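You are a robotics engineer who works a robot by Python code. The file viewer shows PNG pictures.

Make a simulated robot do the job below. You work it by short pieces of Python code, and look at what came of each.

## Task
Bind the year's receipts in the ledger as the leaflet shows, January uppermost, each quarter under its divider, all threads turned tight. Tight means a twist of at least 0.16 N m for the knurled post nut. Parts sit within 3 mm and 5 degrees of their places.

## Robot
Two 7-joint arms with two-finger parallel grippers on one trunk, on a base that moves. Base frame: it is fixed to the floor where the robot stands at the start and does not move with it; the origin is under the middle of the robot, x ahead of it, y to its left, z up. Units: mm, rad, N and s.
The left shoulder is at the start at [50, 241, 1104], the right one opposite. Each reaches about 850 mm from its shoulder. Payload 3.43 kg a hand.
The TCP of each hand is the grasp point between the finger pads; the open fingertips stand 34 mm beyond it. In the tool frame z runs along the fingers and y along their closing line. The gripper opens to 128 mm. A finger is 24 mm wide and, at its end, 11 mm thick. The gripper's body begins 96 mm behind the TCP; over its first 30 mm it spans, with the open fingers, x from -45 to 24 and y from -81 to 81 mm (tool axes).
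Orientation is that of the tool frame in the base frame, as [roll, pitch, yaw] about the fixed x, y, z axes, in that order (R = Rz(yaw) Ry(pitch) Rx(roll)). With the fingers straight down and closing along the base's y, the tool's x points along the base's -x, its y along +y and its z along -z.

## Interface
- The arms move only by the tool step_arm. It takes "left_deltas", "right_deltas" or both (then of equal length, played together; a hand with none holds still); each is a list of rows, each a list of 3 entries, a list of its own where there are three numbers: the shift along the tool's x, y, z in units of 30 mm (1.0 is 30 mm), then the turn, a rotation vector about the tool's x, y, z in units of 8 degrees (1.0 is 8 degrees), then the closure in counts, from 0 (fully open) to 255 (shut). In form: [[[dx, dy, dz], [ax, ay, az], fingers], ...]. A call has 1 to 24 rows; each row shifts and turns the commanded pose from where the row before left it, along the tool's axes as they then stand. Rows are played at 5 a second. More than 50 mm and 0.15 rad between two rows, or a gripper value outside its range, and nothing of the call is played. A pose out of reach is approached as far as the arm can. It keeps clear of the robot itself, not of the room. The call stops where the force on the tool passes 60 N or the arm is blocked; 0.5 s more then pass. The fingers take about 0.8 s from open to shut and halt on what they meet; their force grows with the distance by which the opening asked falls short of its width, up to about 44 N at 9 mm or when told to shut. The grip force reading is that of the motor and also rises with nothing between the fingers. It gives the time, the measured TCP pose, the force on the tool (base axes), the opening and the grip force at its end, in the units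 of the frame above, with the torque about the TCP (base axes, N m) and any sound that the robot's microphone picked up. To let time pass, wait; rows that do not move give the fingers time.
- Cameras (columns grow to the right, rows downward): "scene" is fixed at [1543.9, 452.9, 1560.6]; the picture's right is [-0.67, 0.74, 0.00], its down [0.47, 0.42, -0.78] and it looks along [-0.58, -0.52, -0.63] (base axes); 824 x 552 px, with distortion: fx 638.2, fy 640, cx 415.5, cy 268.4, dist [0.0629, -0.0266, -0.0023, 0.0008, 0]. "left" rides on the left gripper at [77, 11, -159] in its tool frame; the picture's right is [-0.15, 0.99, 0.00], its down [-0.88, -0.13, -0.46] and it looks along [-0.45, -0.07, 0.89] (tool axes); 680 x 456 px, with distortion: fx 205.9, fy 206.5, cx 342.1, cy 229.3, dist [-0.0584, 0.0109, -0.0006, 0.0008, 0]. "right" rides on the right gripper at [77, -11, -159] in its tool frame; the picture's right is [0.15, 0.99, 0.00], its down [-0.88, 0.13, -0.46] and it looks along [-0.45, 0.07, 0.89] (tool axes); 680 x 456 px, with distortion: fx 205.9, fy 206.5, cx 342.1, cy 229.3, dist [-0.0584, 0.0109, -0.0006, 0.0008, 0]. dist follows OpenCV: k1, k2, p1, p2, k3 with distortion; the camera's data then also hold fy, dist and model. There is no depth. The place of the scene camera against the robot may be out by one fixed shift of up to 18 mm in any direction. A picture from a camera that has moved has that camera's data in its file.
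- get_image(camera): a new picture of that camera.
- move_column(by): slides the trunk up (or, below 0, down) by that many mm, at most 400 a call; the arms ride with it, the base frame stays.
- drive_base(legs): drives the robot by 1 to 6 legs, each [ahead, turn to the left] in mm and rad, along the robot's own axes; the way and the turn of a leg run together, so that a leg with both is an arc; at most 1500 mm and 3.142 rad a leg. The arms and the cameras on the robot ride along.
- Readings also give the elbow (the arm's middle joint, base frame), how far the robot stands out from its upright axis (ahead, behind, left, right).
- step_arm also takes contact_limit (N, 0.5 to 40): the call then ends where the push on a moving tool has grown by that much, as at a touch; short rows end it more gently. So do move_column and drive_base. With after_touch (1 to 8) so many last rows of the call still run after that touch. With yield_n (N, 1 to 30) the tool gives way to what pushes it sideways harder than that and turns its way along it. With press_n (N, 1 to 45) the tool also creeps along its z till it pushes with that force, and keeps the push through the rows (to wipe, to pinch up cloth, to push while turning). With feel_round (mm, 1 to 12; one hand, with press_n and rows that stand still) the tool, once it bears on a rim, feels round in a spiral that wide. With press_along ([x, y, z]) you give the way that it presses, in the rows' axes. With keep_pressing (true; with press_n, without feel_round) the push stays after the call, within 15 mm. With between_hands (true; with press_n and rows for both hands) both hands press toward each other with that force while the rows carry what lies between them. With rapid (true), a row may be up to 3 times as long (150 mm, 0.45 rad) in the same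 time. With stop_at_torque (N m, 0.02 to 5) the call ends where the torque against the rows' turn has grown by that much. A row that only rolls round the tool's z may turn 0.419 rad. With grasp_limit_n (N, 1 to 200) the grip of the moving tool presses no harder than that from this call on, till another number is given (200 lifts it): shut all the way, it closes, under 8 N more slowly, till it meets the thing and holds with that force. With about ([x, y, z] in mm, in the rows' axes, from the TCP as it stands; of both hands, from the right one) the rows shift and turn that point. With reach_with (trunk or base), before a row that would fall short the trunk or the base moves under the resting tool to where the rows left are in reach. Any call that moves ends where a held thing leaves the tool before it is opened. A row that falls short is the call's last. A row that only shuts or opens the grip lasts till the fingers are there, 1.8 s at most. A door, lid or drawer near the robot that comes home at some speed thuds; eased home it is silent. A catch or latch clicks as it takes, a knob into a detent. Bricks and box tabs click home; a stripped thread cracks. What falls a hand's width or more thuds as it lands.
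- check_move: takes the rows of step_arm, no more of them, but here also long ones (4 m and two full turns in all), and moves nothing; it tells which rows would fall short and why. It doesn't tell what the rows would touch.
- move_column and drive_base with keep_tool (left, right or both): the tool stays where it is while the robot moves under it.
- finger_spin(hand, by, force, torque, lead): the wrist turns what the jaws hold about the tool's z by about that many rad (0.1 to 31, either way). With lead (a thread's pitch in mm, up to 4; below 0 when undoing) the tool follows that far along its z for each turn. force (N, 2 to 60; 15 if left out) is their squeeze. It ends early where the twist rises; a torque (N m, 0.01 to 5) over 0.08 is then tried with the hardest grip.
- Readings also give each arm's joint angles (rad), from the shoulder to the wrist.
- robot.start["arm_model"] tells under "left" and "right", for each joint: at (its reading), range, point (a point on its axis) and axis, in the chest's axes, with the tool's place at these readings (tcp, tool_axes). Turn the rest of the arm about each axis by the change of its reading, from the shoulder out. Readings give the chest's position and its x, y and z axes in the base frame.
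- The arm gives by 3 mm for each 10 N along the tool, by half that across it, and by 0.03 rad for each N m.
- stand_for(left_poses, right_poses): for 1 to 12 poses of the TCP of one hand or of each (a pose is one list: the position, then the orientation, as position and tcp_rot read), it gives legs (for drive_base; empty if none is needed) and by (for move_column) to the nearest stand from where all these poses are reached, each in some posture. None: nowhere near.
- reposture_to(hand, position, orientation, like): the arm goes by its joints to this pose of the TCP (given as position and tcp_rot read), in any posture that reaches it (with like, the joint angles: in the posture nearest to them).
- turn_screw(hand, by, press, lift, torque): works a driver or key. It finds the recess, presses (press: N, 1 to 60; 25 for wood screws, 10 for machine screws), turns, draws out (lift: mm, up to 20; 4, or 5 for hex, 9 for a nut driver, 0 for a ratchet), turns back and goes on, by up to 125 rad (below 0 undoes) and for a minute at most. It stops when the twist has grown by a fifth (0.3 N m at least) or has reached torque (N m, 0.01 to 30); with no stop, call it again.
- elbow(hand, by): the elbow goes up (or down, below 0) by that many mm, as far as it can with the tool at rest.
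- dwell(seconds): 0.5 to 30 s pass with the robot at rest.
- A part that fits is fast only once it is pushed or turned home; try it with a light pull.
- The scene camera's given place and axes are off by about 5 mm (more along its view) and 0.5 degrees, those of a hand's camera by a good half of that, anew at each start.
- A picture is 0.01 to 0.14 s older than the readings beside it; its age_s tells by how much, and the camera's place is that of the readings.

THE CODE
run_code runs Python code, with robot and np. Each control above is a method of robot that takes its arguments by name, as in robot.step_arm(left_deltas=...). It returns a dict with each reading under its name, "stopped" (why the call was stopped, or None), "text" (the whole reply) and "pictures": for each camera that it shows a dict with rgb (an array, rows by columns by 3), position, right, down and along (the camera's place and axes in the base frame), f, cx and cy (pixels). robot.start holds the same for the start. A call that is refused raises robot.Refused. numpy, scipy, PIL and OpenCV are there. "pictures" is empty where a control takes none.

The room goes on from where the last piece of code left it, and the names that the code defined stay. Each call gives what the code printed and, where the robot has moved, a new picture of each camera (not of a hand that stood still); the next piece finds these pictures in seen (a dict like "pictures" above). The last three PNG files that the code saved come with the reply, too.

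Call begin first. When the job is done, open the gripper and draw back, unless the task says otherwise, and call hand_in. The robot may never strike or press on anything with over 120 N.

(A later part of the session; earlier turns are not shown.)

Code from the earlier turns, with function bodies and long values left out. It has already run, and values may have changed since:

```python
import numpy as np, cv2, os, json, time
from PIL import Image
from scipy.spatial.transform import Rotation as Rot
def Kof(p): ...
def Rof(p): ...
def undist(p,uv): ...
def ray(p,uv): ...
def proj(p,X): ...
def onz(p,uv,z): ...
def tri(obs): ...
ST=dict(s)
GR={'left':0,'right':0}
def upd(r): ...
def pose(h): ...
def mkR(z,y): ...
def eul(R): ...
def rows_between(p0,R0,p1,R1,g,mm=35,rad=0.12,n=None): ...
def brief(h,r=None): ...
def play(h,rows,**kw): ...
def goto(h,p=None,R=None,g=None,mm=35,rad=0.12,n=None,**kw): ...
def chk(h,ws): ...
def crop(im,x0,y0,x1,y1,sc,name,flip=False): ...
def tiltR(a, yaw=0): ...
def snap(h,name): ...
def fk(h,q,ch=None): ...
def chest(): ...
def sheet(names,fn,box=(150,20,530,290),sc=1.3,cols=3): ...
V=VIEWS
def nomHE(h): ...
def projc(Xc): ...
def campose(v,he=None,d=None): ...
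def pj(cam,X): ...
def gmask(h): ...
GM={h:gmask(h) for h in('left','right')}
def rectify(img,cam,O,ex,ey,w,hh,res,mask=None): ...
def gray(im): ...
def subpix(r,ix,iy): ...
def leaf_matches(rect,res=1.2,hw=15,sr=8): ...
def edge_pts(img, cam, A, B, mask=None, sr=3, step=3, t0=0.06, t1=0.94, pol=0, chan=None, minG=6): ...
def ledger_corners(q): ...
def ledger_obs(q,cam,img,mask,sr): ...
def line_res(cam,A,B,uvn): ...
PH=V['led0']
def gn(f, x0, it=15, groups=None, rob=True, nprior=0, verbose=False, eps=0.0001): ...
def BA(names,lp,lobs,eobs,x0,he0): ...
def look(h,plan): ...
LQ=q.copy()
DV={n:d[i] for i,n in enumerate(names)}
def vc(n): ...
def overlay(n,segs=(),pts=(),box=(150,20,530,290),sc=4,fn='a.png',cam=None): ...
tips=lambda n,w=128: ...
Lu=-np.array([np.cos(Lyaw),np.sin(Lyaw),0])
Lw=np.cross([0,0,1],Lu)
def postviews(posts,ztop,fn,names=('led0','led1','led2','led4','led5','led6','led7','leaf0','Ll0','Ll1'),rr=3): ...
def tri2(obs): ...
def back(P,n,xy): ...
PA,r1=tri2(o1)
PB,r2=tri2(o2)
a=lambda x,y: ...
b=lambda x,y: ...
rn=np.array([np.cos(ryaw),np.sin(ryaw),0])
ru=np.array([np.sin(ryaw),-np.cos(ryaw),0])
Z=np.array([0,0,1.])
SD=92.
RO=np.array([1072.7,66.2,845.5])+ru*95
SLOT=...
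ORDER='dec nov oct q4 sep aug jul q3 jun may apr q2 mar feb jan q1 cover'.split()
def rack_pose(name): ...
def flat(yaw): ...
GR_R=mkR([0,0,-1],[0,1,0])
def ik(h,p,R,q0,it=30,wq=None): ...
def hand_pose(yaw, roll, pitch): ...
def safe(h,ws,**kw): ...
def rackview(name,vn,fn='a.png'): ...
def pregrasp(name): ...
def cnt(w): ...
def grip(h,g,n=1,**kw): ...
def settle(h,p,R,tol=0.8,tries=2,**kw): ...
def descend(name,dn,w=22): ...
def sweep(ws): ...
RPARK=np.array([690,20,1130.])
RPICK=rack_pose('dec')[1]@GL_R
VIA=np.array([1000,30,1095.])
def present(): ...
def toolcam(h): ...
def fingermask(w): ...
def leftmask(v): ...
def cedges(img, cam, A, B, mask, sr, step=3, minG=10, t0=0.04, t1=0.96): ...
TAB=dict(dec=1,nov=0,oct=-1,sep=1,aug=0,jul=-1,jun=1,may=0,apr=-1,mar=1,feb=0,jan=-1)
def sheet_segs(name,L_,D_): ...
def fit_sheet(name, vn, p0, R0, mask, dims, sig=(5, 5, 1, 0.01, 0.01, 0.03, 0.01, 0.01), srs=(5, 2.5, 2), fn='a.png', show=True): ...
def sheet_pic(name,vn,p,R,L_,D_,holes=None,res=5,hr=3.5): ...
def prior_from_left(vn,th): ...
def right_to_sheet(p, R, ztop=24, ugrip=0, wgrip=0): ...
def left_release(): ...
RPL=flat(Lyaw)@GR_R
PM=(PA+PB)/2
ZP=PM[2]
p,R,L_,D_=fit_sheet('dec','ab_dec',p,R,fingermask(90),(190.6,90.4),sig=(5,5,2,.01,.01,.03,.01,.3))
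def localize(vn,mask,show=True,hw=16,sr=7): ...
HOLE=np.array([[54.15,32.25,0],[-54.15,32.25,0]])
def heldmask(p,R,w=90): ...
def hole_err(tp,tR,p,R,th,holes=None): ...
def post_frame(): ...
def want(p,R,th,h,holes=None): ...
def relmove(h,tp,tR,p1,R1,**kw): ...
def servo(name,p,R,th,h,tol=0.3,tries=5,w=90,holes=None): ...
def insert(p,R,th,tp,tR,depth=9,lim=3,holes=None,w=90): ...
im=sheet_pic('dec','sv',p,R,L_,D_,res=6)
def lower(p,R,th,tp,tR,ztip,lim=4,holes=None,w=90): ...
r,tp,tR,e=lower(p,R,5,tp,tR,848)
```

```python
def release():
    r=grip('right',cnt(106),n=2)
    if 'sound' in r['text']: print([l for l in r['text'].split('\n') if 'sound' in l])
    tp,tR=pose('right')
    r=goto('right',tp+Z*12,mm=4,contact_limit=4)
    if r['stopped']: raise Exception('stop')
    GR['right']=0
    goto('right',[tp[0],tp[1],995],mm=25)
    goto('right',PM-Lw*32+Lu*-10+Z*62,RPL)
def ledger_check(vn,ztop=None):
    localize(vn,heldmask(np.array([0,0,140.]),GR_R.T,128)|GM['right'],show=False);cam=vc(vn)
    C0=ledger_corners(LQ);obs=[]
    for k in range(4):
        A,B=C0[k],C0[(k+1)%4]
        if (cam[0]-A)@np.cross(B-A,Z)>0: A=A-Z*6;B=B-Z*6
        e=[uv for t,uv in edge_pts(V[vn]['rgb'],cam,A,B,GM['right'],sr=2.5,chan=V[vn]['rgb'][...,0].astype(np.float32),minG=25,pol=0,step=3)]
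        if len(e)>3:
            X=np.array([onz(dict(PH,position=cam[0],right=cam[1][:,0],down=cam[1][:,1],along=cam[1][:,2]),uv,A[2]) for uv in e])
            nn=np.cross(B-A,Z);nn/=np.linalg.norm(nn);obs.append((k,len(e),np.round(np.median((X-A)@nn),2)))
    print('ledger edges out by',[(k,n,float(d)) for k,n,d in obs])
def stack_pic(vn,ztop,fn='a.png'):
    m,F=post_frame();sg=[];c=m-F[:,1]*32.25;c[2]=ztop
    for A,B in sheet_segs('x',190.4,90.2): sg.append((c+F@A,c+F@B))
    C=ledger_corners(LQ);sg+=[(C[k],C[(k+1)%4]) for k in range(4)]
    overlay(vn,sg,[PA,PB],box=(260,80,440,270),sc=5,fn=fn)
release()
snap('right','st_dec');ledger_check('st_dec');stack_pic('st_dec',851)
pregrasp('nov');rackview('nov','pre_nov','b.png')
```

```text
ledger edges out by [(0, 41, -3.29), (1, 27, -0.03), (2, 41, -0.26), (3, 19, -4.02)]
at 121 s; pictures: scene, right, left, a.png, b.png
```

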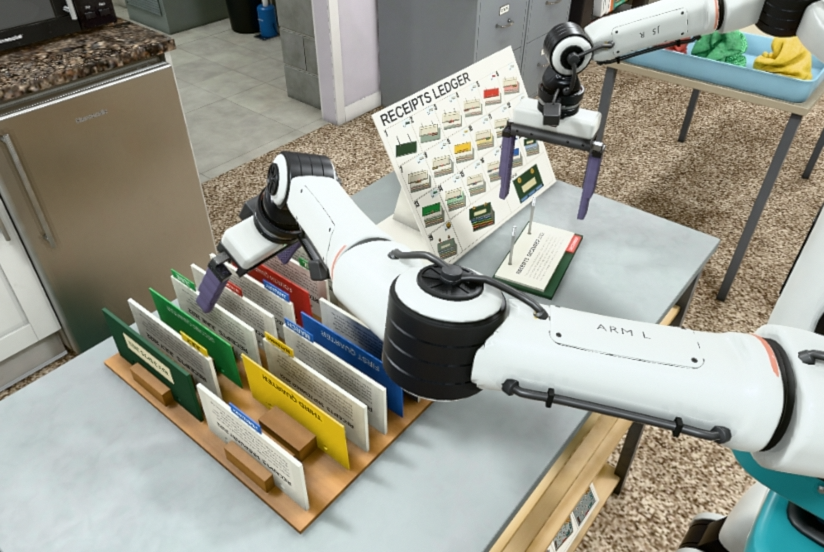

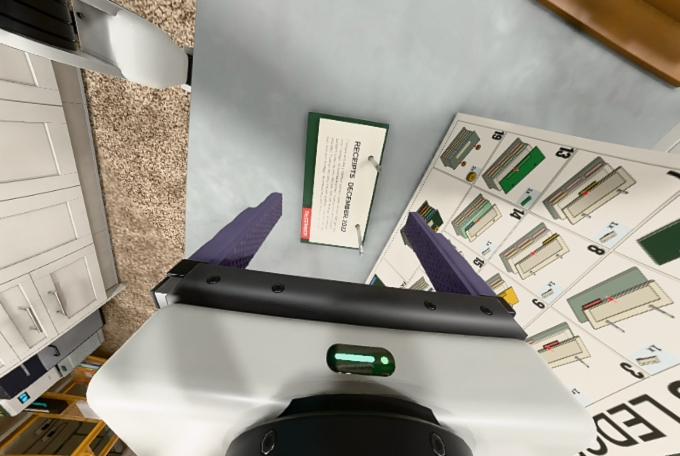

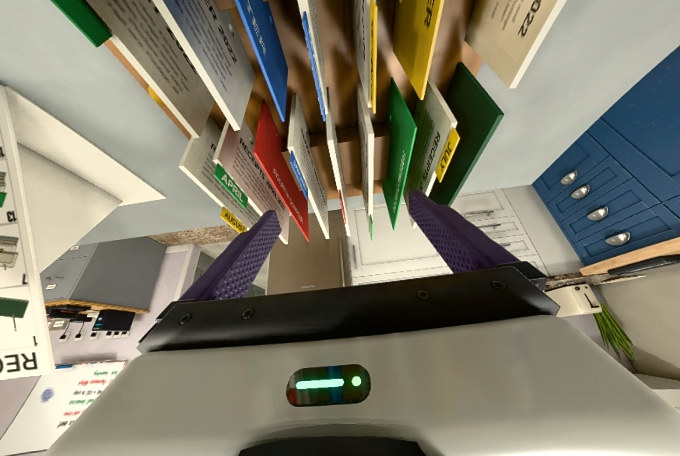

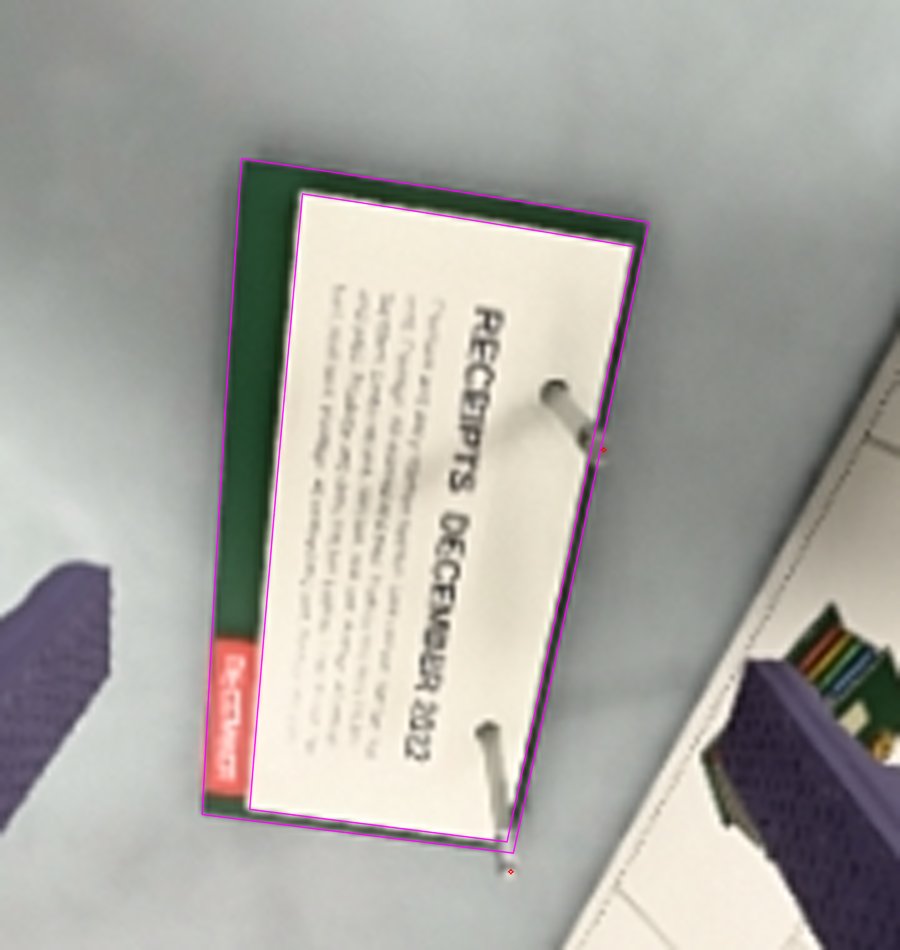

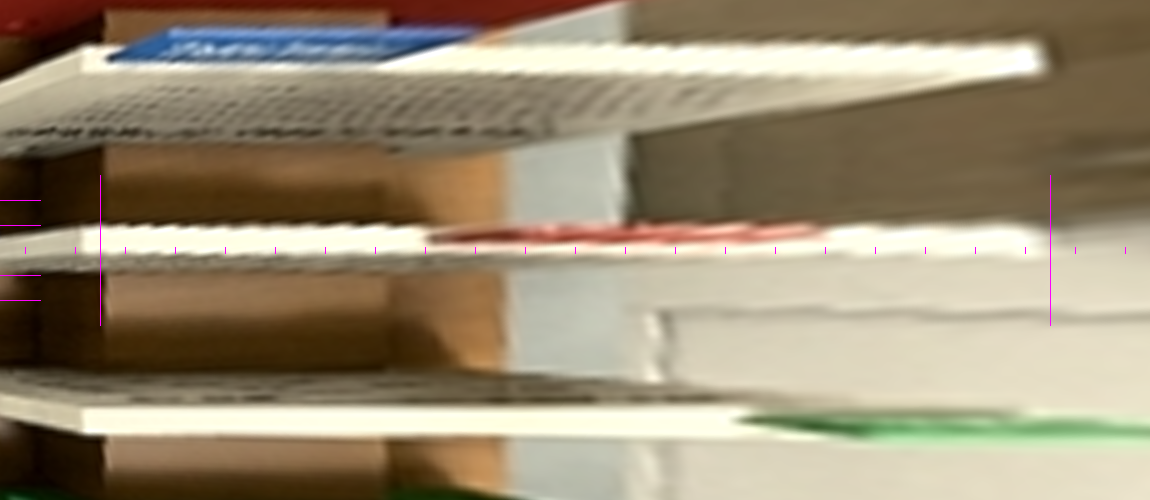

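```python
def rack_pose(name):
    c,k=SLOT[name]
    return RO+rn*36.2*k+ru*215.5*c+Z*SD/2, np.array([ru,-Z,rn]).T
TH={n:(5 if n in TAB else 2) for n in ORDER};TH['cover']=5
def pick(name,dn):
    g,gR=descend(name,dn)
    grip('left',255);brief('left')
    assert 0.3<ST['left_width']<7 or TH[name]<3,'nothing held'
    r=goto('left',pose('left')[0]+Z*30,mm=4,contact_limit=8)
    if r['stopped']: brief('left');raise Exception('lift stopped')
    r=goto('left',pose('left')[0]+Z*115,mm=20);brief('left')
    if r['stopped']: raise Exception('lift stopped')
DIM={n:(190.6,90.4) for n in ORDER}
def rparts(name):
    return (7.5,127) if TAB.get(name,1)==0 else (0,110)
def approach(name,ztop=None,free=False):
    th=TH[name];ztop=30-th if ztop is None else ztop
    v=snap('right','ho_'+name);p0,R0=prior_from_left('ho_'+name,th)
    p0=p0+R0@np.array([1.5,-1.7,0])
    p,R,L_,D_=fit_sheet(name,'ho_'+name,p0,R0,fingermask(128)|leftmask(v),DIM[name],sig=(5,5,.7,.01,.01,.03,3,3) if free else (5,5,2,.007,.007,.03,.3,.3))
    im1=sheet_pic(name,'ho_'+name,p,R,L_,D_,holes=HOLE,res=4)
    wo,op=rparts(name)
    GR['right']=cnt(op)
    r=goto('right',*right_to_sheet(p,R,ztop,0,-wo),mm=6,contact_limit=4)
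    if r['stopped']: raise Exception('approach stopped')
    v=snap('right','ho2_'+name)
    p0,R0=np.array([0,wo,ztop]),GR_R.T
    p,R,L_,D_=fit_sheet(name,'ho2_'+name,p0,R0,fingermask(op)|leftmask(v),DIM[name],sig=(5,5,2,.007,.007,.03,.01,.3))
    print('in tool',p,np.degrees(Rot.from_matrix(R@GR_R).as_rotvec()),'left says',prior_from_left('ho2_'+name,th)[0])
    im2=sheet_pic(name,'ho2_'+name,p,R,L_,D_,holes=HOLE,res=4)
    Image.fromarray(np.vstack([im1,im2])).save('a.png')
    return p,R
safe('right',[(RPARK,RPL)])
pick('nov',-2.0);present();p,R=approach('nov')
```

```text
left t 127.5 p [1192.8, -161.1, 942.4] rot [3.139, 0.61, 1.62] F [-0.5, -0.5, 0.6] M [0.0, -0.02, -0.03] w 22.5 gf 0.0 stop None
err [0.56 0.95 0.83]
left t 128.5 p [1191.7, -161.0, 942.9] rot [3.139, 0.61, 1.621] F [0.3, -0.3, 0.8] M [-0.02, 0.01, 0.01] w 3.7 gf 43.9 stop None
left t 132.2 p [1191.5, -160.6, 1087.0] rot [3.139, 0.608, 1.619] F [0.3, 0.0, -1.0] M [0.05, 0.01, -0.04] w 3.7 gf 44.4 stop None
fit [-2.89 -1.25 -0.02] [ 0.04  0.08 -0.14] dims 190.7 90.19 n [52, 30, 11, 6, 13] med 0.1
fit [-2.21 -0.06 -1.67] [0.1  0.56 0.1 ] dims 190.6 90.32 n [56, 36, 0, 9, 11] med 0.08
in tool [ 2.21  7.44 26.67] [-0.1   0.56 -0.1 ] left says [ 1.31 10.67 26.52]
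at 144 s; pictures: scene, right, left, a.png
```

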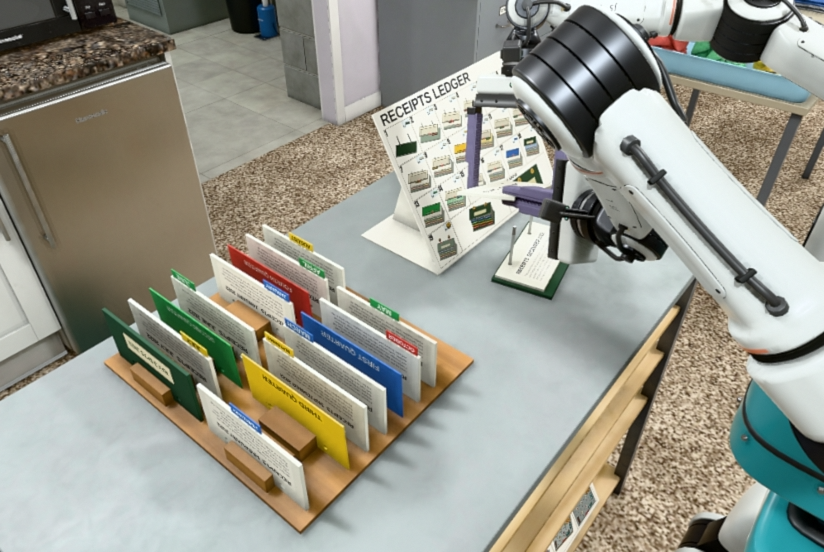

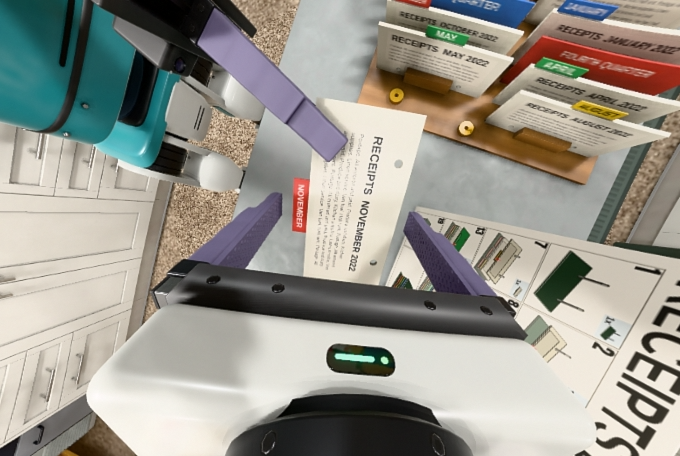

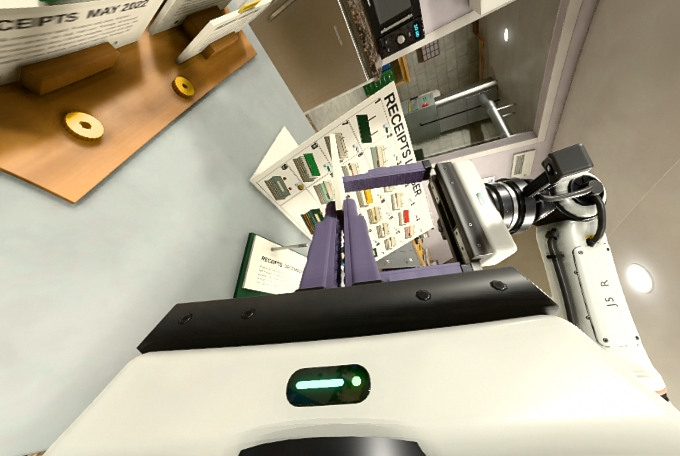

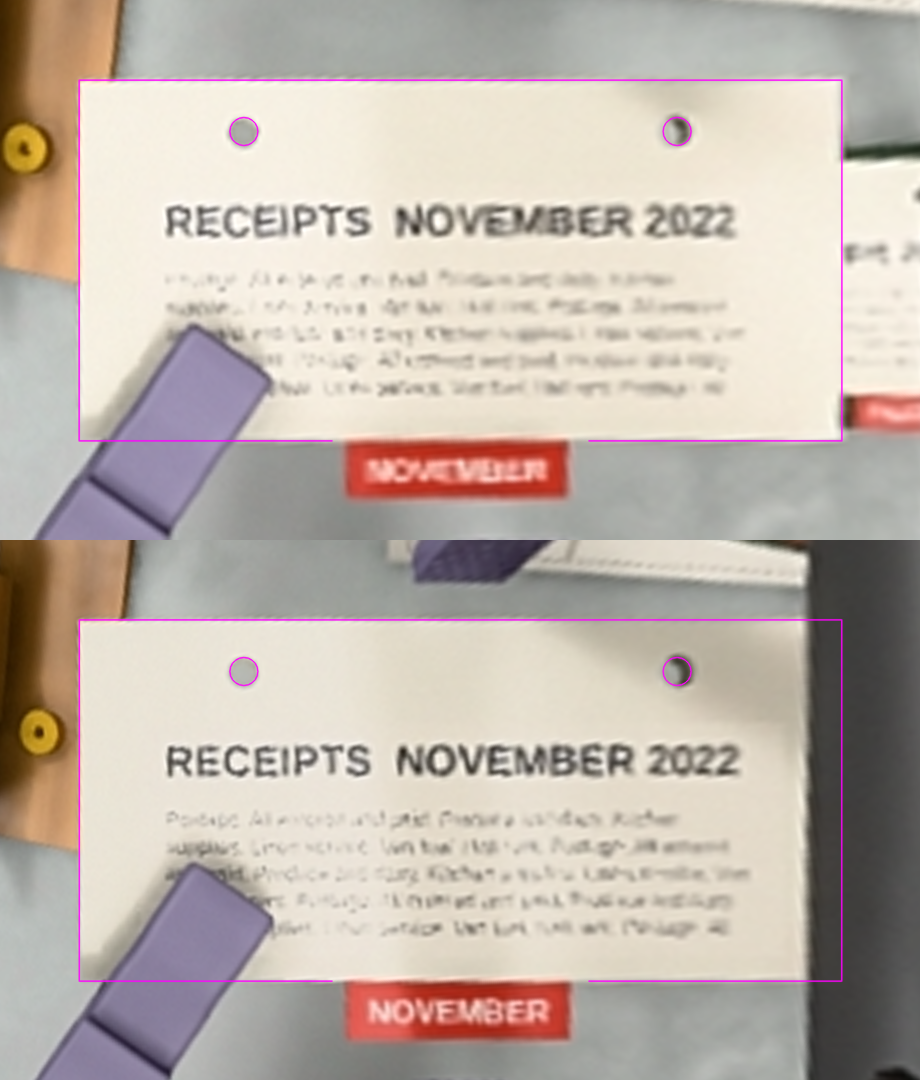

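```python
tp,tR=pose('right')
goto('right',tp+tR@np.array([0,p[1]-7.5,p[2]-24.2]),n=2)
grip('right',cnt(100),n=3);brief('right');brief('left');print(ST['right_mean force'],ST['left_mean force'])
```

```text
right t 146.1 p [797.9, -12.6, 1059.4] rot [-2.963, -0.375, 0.194] F [-0.3, -0.9, 0.1] M [-0.07, -0.01, 0.02] w 104.2 gf 19.6 stop None
left t 146.1 p [868.3, 47.7, 1070.0] rot [1.941, -0.204, -0.42] F [1.0, 0.5, -0.6] M [0.1, 0.04, -0.03] w 3.7 gf 44.3 stop None
[-0.07, -0.28, -0.09] [0.07, 0.1, -0.28]
at 146 s; pictures: scene, right
```

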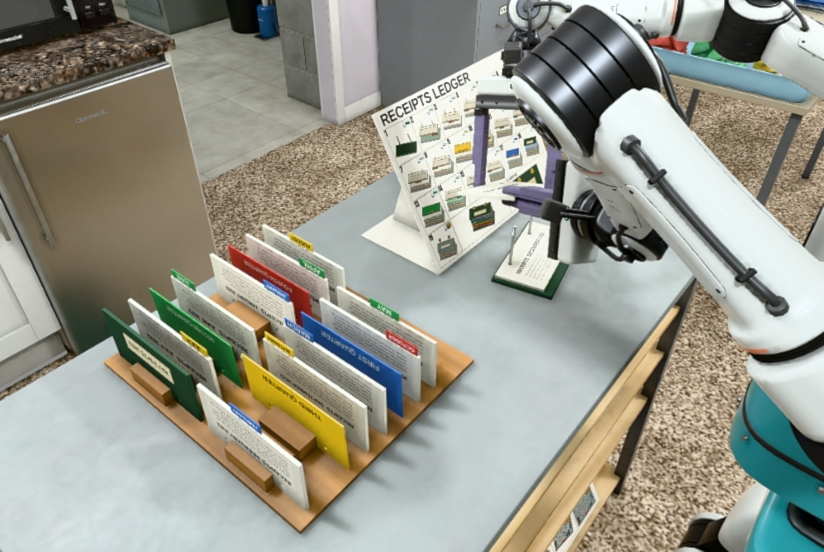

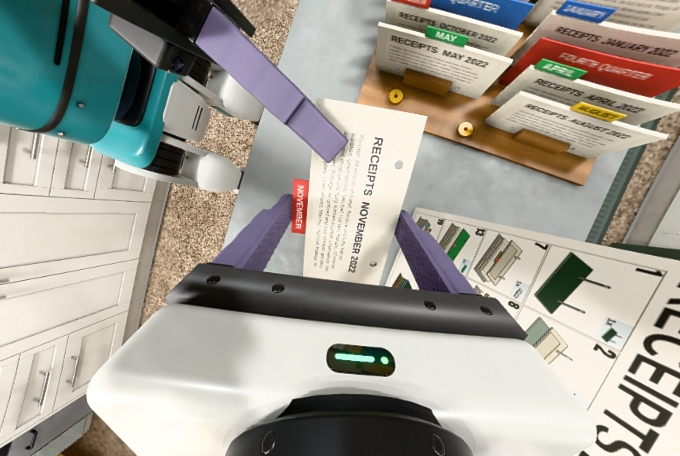

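```python
def take(name,p,R,ztop=None):
    th=TH[name];ztop=29.5-th if ztop is None else ztop;wo,op=rparts(name)
    tp,tR=pose('right');d=np.array([0,p[1]-wo,p[2]-ztop])
    if np.abs(d).max()>0.9: goto('right',tp+tR@d,n=2)
    grip('right',255,grasp_limit_n=28);brief('right');print(ST.get('right_mean force'))
    wexp=DIM[name][1]+2*wo
    assert abs(ST['right_width']-(wexp-1.2))<2 and ST['right_gripper_force']>18,'bad hold'
def carry(name,p,R):
    th=TH[name];wo,op=rparts(name);w=DIM[name][1]+2*wo
    left_release()
    p=np.array([p[0],wo,29.5-th])
    v=snap('right','h3_'+name)
    p,R,L_,D_=fit_sheet(name,'h3_'+name,p,GR_R.T,fingermask(w),DIM[name],sig=(5,1,2,.007,.007,.01,.01,.15),srs=(3,2,2),show=False)
    print('in hand',p,np.degrees(Rot.from_matrix(R@GR_R).as_rotvec()))
    assert p[2]+th<33.5
    a,aR=want(p,R,th,20)
    safe('right',[(a+Z*25,aR),(a,aR)],mm=20,rad=0.08)
    safe('left',[(VIA,RPICK)])
    v=snap('right','ab_'+name)
    p2,R2,L_,D_=fit_sheet(name,'ab_'+name,p,R,fingermask(w),DIM[name],sig=(1,1,1,.004,.004,.005,.01,.15),srs=(2,2),show=False)
    print('in hand',p2,np.degrees(Rot.from_matrix(R2@GR_R).as_rotvec()))
    ims=[sheet_pic(name,n+name,a,b,L_,D_,holes=HOLE,res=5)[60:300] for n,a,b in(('h3_',p,R),('ab_',p2,R2))]
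    Image.fromarray(np.vstack(ims)).save('a.png')
    return (p+p2)/2,Rot.from_matrix([R,R2]).mean().as_matrix(),w
grip('right',255,grasp_limit_n=28);brief('right')
p,R,w=carry('nov',p,R)
tp,tR,e=servo('nov',p,R,5,3,tol=0.8,tries=3,w=w)
```

```text
right t 146.7 p [797.9, -12.6, 1059.3] rot [-2.963, -0.375, 0.194] F [0.2, -0.1, 1.0] M [-0.06, -0.03, -0.01] w 104.1 gf 25.8 stop None
in hand [ 1.82  7.36 24.73] [-0.06  0.44 -0.04]
in hand [ 1.74  7.45 24.71] [-0.05  0.31 -0.13]
 servo [-0.09  1.38 20.41 -0.1   1.43 20.15] d [ 0.22 -0.11  0.36]
 servo [0.46 0.48 2.6  0.45 0.53 2.73] d [-0.72  1.28 -0.25]
at 157 s; pictures: scene, right, left, a.png
```

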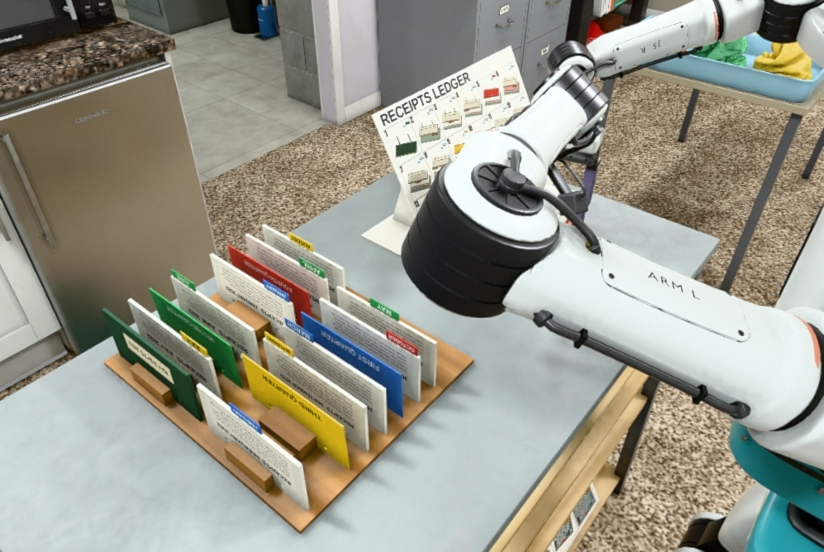

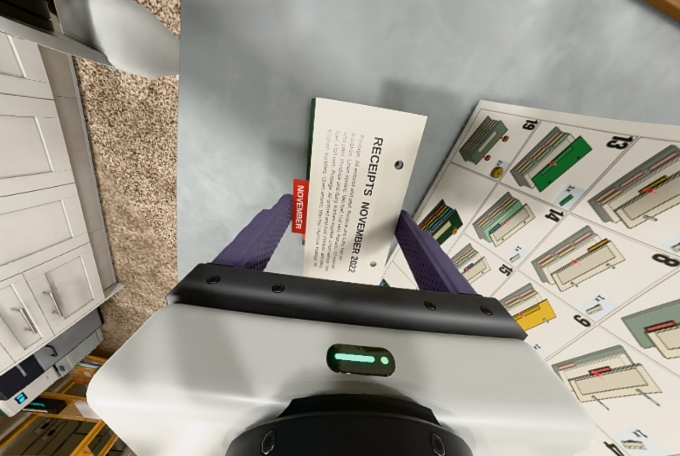

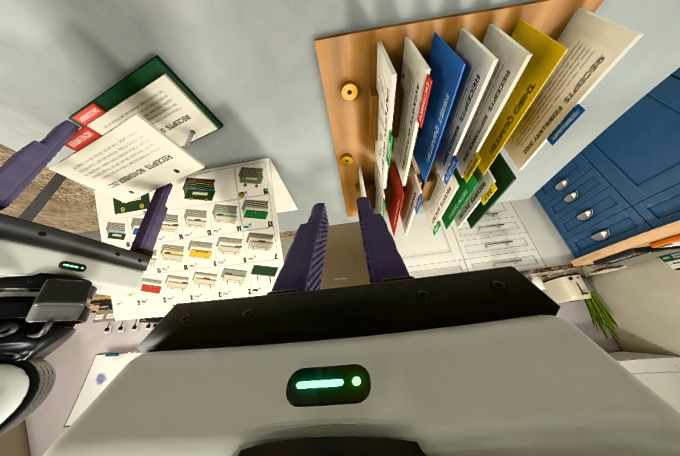

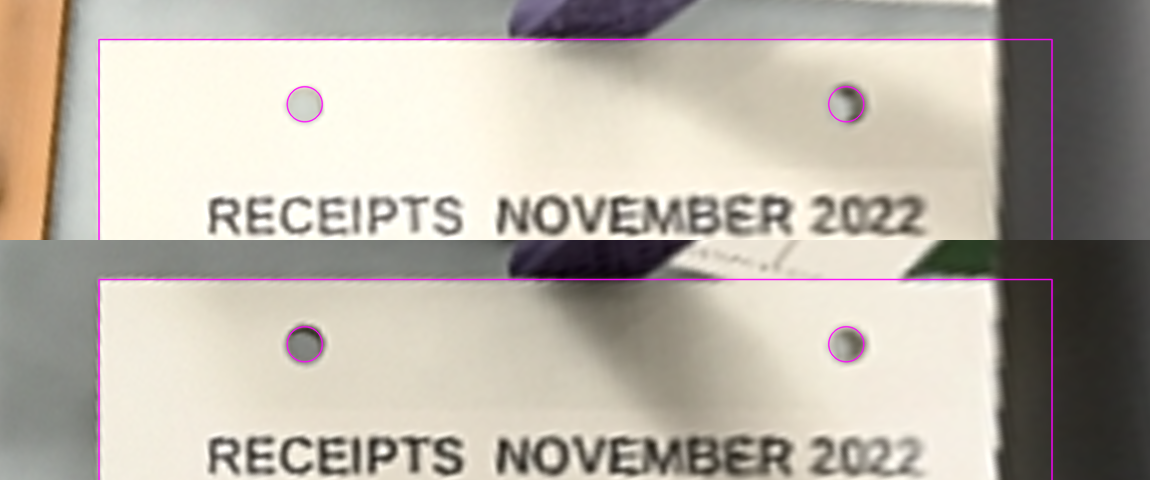

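```python
def thread(name,p,R,w,tp,tR,depth=9,holes=None):
    th=TH[name]
    for k in range(3):
        r,tp,tR,e=insert(p,R,th,tp,tR,depth,holes=holes,w=w)
        p2,R2,_,_=fit_sheet(name,'sv',p,R,fingermask(w),DIM[name],sig=(2,1,2,.02,.02,.01,.01,.1),srs=(2,2),show=False)
        dr=np.degrees(Rot.from_matrix(R.T@R2).as_rotvec());print(' slip',p2-p,dr)
        if np.abs(p2-p).max()>1.5 or np.abs(dr).max()>1.5: raise Exception('sheet moved in the fingers')
        if not r['stopped'] and e[:,2].max()<-(depth-2.5): return tp,tR
        if e[:,2].max()<-3: raise Exception('stopped inside')
        relmove('right',tp,tR,*want(p,R,th,3,holes),mm=3)
        tp,tR,e=servo(name,p,R,th,3,tol=0.8,tries=3,w=w,holes=holes)
    raise Exception('not threaded')
def ztop_before(name): return 846+sum(TH[n] for n in ORDER[:ORDER.index(name)])
def release(op=106):
    r=grip('right',cnt(op),n=2)
    print([l for l in r['text'].split('\n') if 'sound' in l.lower() or 'hear' in l.lower()],end=' ')
    tp,tR=pose('right')
    r=goto('right',tp+Z*14,mm=4,contact_limit=4)
    if r['stopped']: raise Exception('stop')
    GR['right']=0
    goto('right',[tp[0],tp[1],995],mm=25)
    goto('right',PM-Lw*32+Lu*-10+Z*62,RPL)
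def set_down(name,p,R,w,tp,tR,ztip,holes=None):
    r,tp,tR,e=lower(p,R,TH[name],tp,tR,ztip,holes=holes,w=w)
    gap=e[:,2].mean()+ZP-ztop_before(name);print(' gap over stack',round(gap,1))
    if r['stopped'] and gap>7.5: raise Exception('stopped high')
    release(w+16)
    snap('right','st_'+name);ledger_check('st_'+name);stack_pic('st_'+name,ztop_before(name)+TH[name],'b.png')
    safe('right',[(RPARK,RPL)])
tp,tR=thread('nov',p,R,w,tp,tR)
set_down('nov',p,R,w,tp,tR,848)
pregrasp('oct');rackview('oct','pre_oct','c.png')
```

```text
right t 160.8 p [699.5, 1.6, 955.2] rot [-3.141, 0.007, 0.269] F [0.3, -0.2, 2.1] M [-0.01, 0.02, -0.01] w 104.1 gf 25.9 stop None
 after [-0.74 -0.48 -8.66 -0.75 -0.36 -8.48]
 slip [-0.04 -0.02  0.02] [-0.  -0.1  0. ]
right t 166.0 p [698.5, 1.1, 882.1] rot [-3.141, 0.007, 0.27] F [-0.7, 0.0, -0.2] M [0.0, -0.03, 0.01] w 104.1 gf 25.7 stop None
 lowered [ -0.38  -0.28 -81.46  -0.39  -0.24 -81.17] tip z 847.8
 gap over stack 1.1
[] ledger edges out by [(0, 42, -2.0), (1, 27, -0.02), (2, 31, -0.15), (3, 19, -1.24)]
at 173 s; pictures: scene, right, left, b.png, c.png
```

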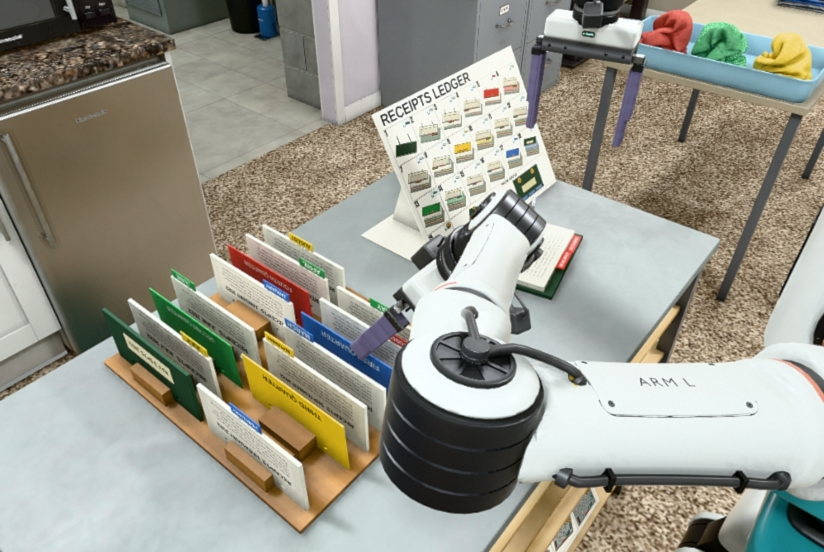

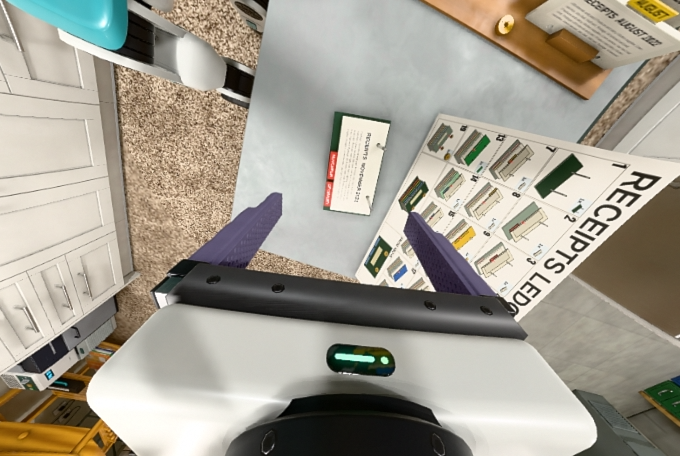

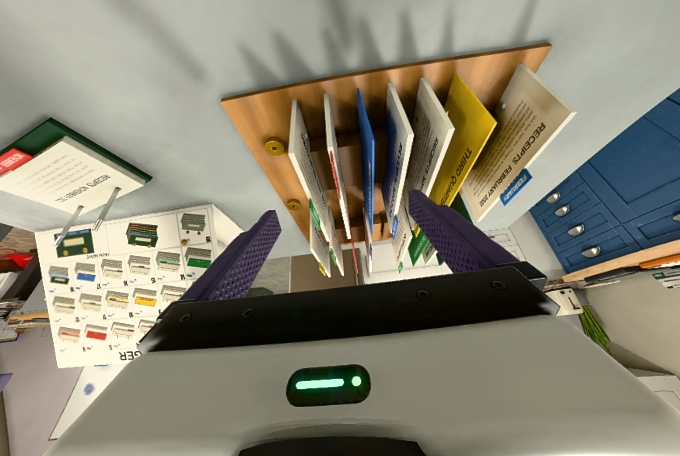

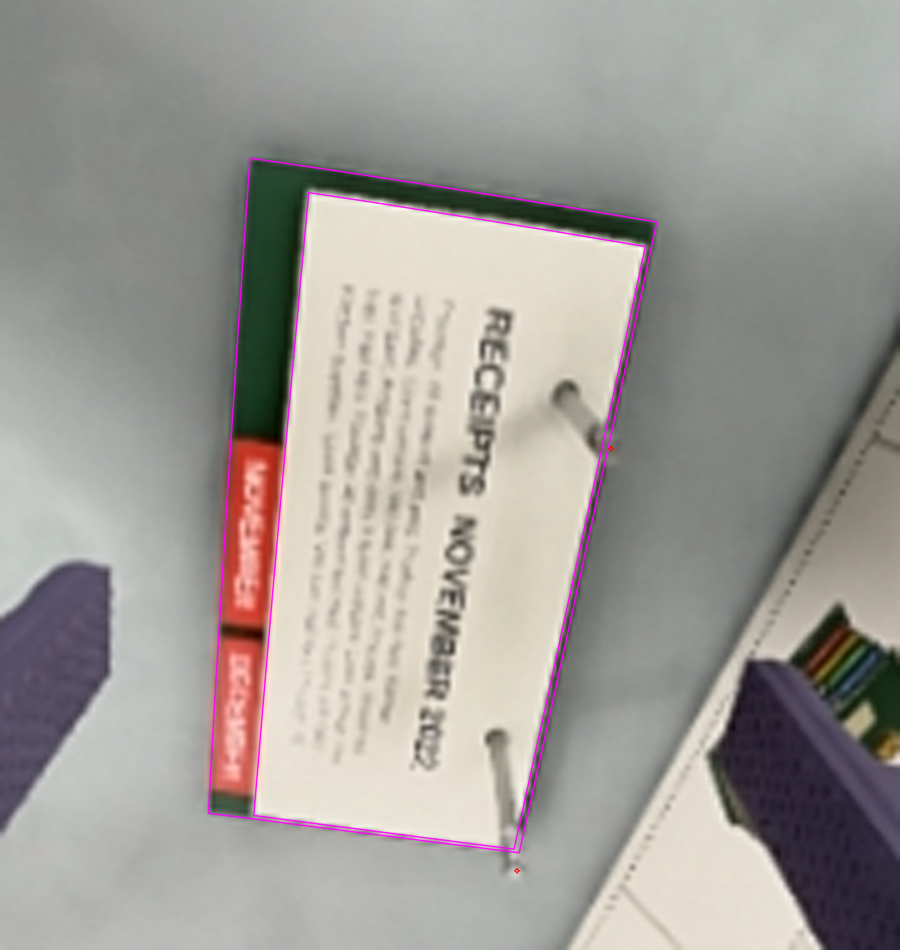

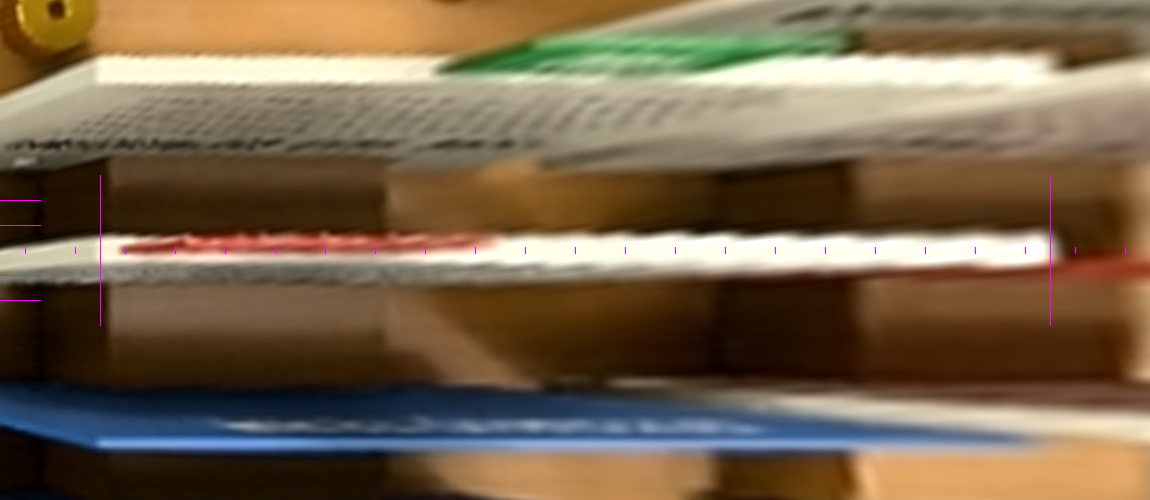

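```python
def first_half(name,dn,free=False):
    pick(name,dn);present();p,R=approach(name,free=free)
    return p,R
def second_half(name,p,R):
    take(name,p,R);p,R,w=carry(name,p,R)
    tp,tR,e=servo(name,p,R,TH[name],3,tol=0.8,tries=3,w=w)
    CUR.update(p=p,R=R,w=w)
    tp,tR=thread(name,p,R,w,tp,tR)
    set_down(name,p,R,w,tp,tR,max(848,ztop_before(name)+0.5))
    nx=ORDER[ORDER.index(name)+1];pregrasp(nx);rackview(nx,'pre_'+nx,'c.png')
CUR={}
p,R=first_half('oct',-0.2)
```

```text
left t 177.7 p [1110.4, 51.9, 944.9] rot [3.141, 0.611, 1.629] F [0.6, -0.8, 0.2] M [-0.01, 0.03, -0.01] w 22.2 gf 0.0 stop None
err [-1.15 -1.55  0.86]
left t 178.4 p [1108.6, 51.6, 943.9] rot [3.141, 0.611, 1.628] F [-0.8, 0.2, 0.6] M [0.03, 0.04, -0.08] w 3.8 gf 44.1 stop None
left t 182.0 p [1109.2, 52.9, 1089.6] rot [3.14, 0.608, 1.628] F [0.8, 0.1, 0.0] M [0.04, 0.01, 0.01] w 3.8 gf 44.2 stop None
fit [0.52 2.41 0.27] [ 0.12  0.17 -0.07] dims 190.67 90.26 n [49, 30, 9, 31] med 0.09
fit [ 0.39  0.57 -2.26] [0.08 0.45 0.02] dims 190.6 90.29 n [49, 37, 0, 30] med 0.1
in tool [-0.39  0.57 27.26] [-0.08  0.45 -0.02] left says [ 2.27  1.18 26.43]
at 193 s; pictures: scene, right, left, a.png
```

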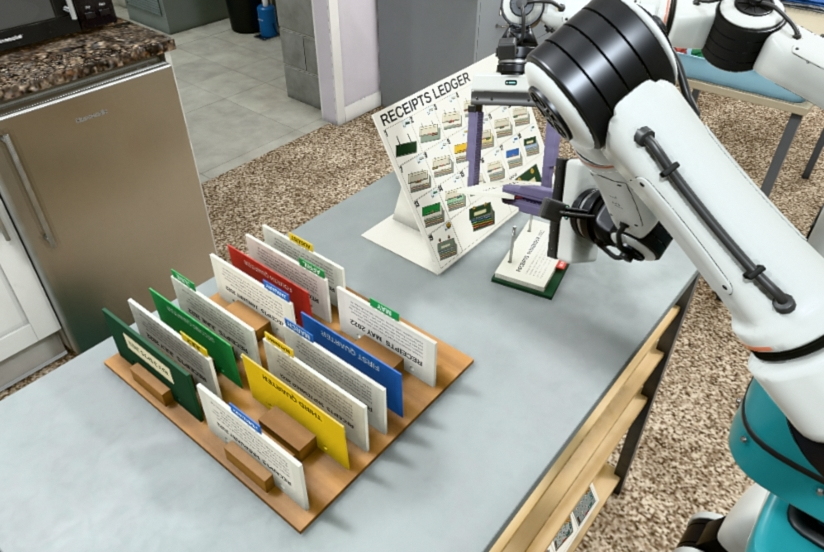

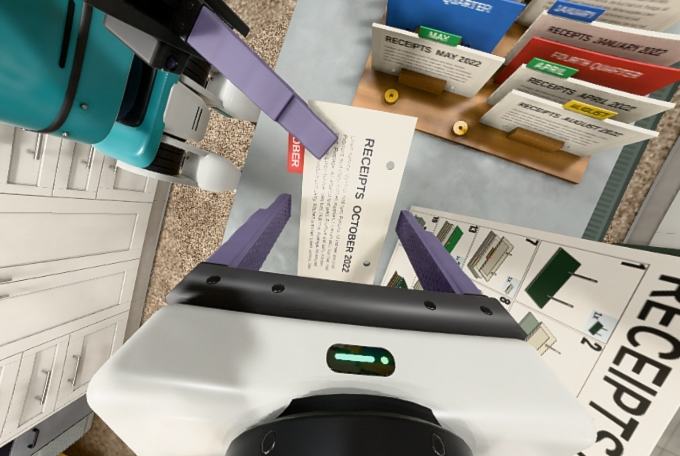

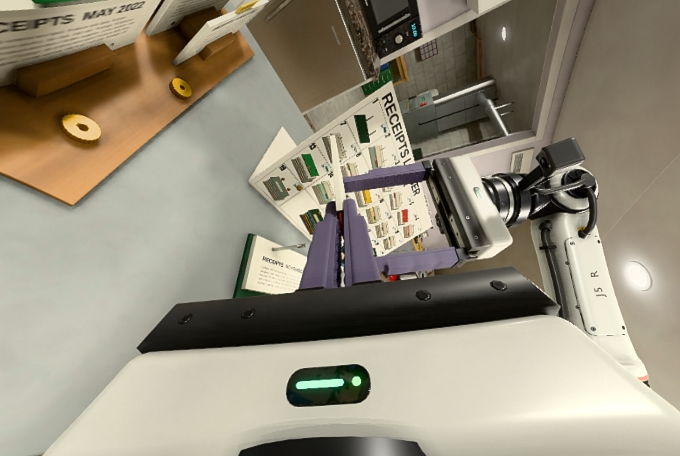

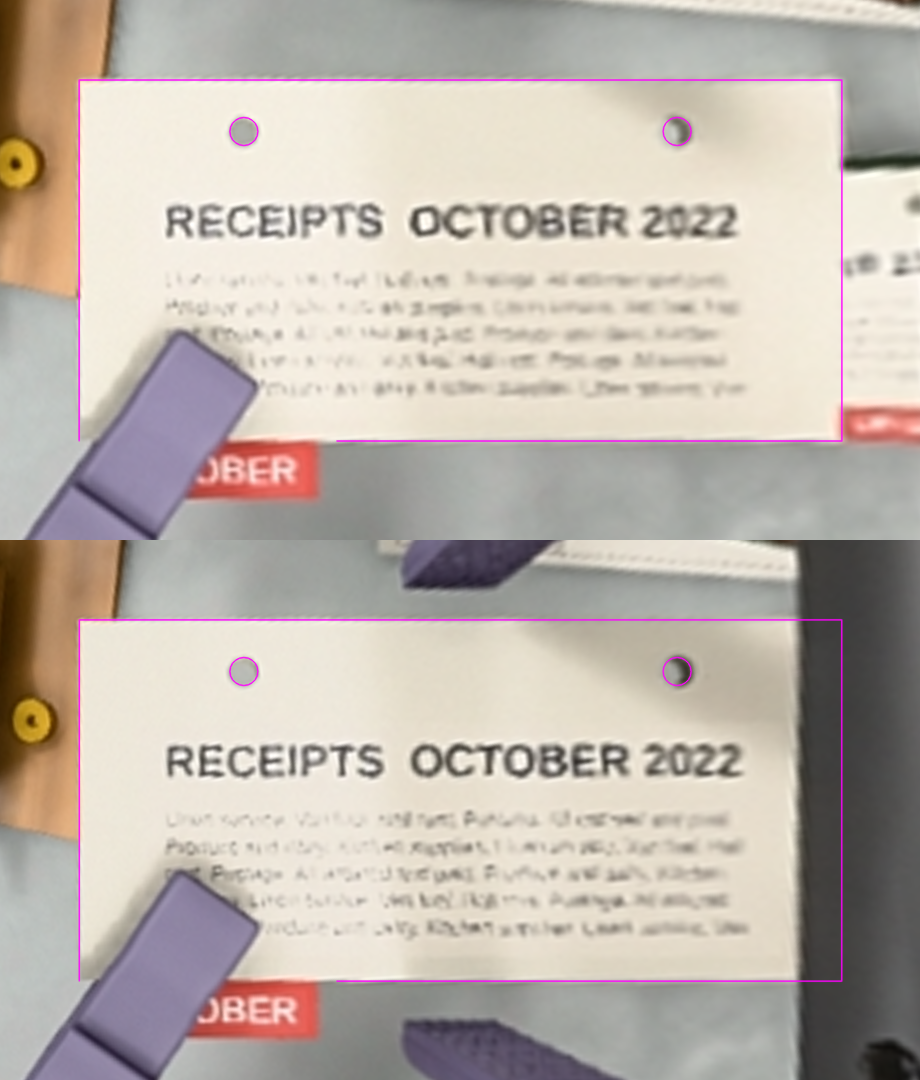

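```python
second_half('oct',p,R)
```

```text
right t 194.9 p [799.7, -21.5, 1058.3] rot [-2.958, -0.378, 0.188] F [-0.2, 0.3, 0.0] M [0.0, -0.01, -0.01] w 89.3 gf 25.1 stop None
[-0.07, 0.02, 0.17]
in hand [-0.15 -0.15 25.27] [-0.03  0.3  -0.09]
in hand [-0.25 -0.07 25.  ] [-0.02  0.12 -0.21]
 servo [ 0.45  0.84 19.17  0.44  0.84 19.15] d [-0.06  0.34 -0.35]
 servo [0.66 0.35 3.36 0.66 0.37 2.88] d [-0.31  0.26 -0.56]
right t 209.6 p [703.4, -4.9, 954.3] rot [-3.139, -0.001, 0.268] F [-0.8, 0.8, 0.1] M [-0.01, 0.02, -0.02] w 89.3 gf 24.9 stop None
 after [-0.77 -0.26 -9.09 -0.78 -0.14 -8.3 ]
 slip [0.   0.07 0.11] [-0.16 -0.15  0.  ]
STOPPED stopped in row 6 (right hand): the force on the tool changed by as much as was asked; the commanded pose now lies on the row's line, as far along as the tool got
right t 211.3 p [702.7, -6.2, 946.3] rot [-3.141, -0.003, 0.267] F [-0.8, -0.6, 1.1] M [-0.05, -0.08, -0.03] w 89.3 gf 25.7 stop stopped in row 6 (right hand): the force on the tool changed by as much as was asked; the commanded pose now lies on the row's line, as far along as the tool got
 lowered [ -0.76   0.6  -17.21  -0.76   0.76 -16.23] tip z 912.8
 gap over stack 60.7
Traceback (most recent call last):
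  File "code48", line 1, in <module>
    second_half('oct',p,R)
    ~~~~~~~~~~~^^^^^^^^^^^
  File "code47", line 10, in second_half
    set_down(name,p,R,w,tp,tR,max(848,ztop_before(name)+0.5))
    ~~~~~~~~^^^^^^^^^^^^^^^^^^^^^^^^^^^^^^^^^^^^^^^^^^^^^^^^^
  File "code46", line 27, in set_down
    if r['stopped'] and gap>7.5: raise Exception('stopped high')
                                 ^^^^^^^^^^^^^^^^^^^^^^^^^^^^^^^
Exception: stopped high
at 211 s; pictures: scene, right, left, a.png
```

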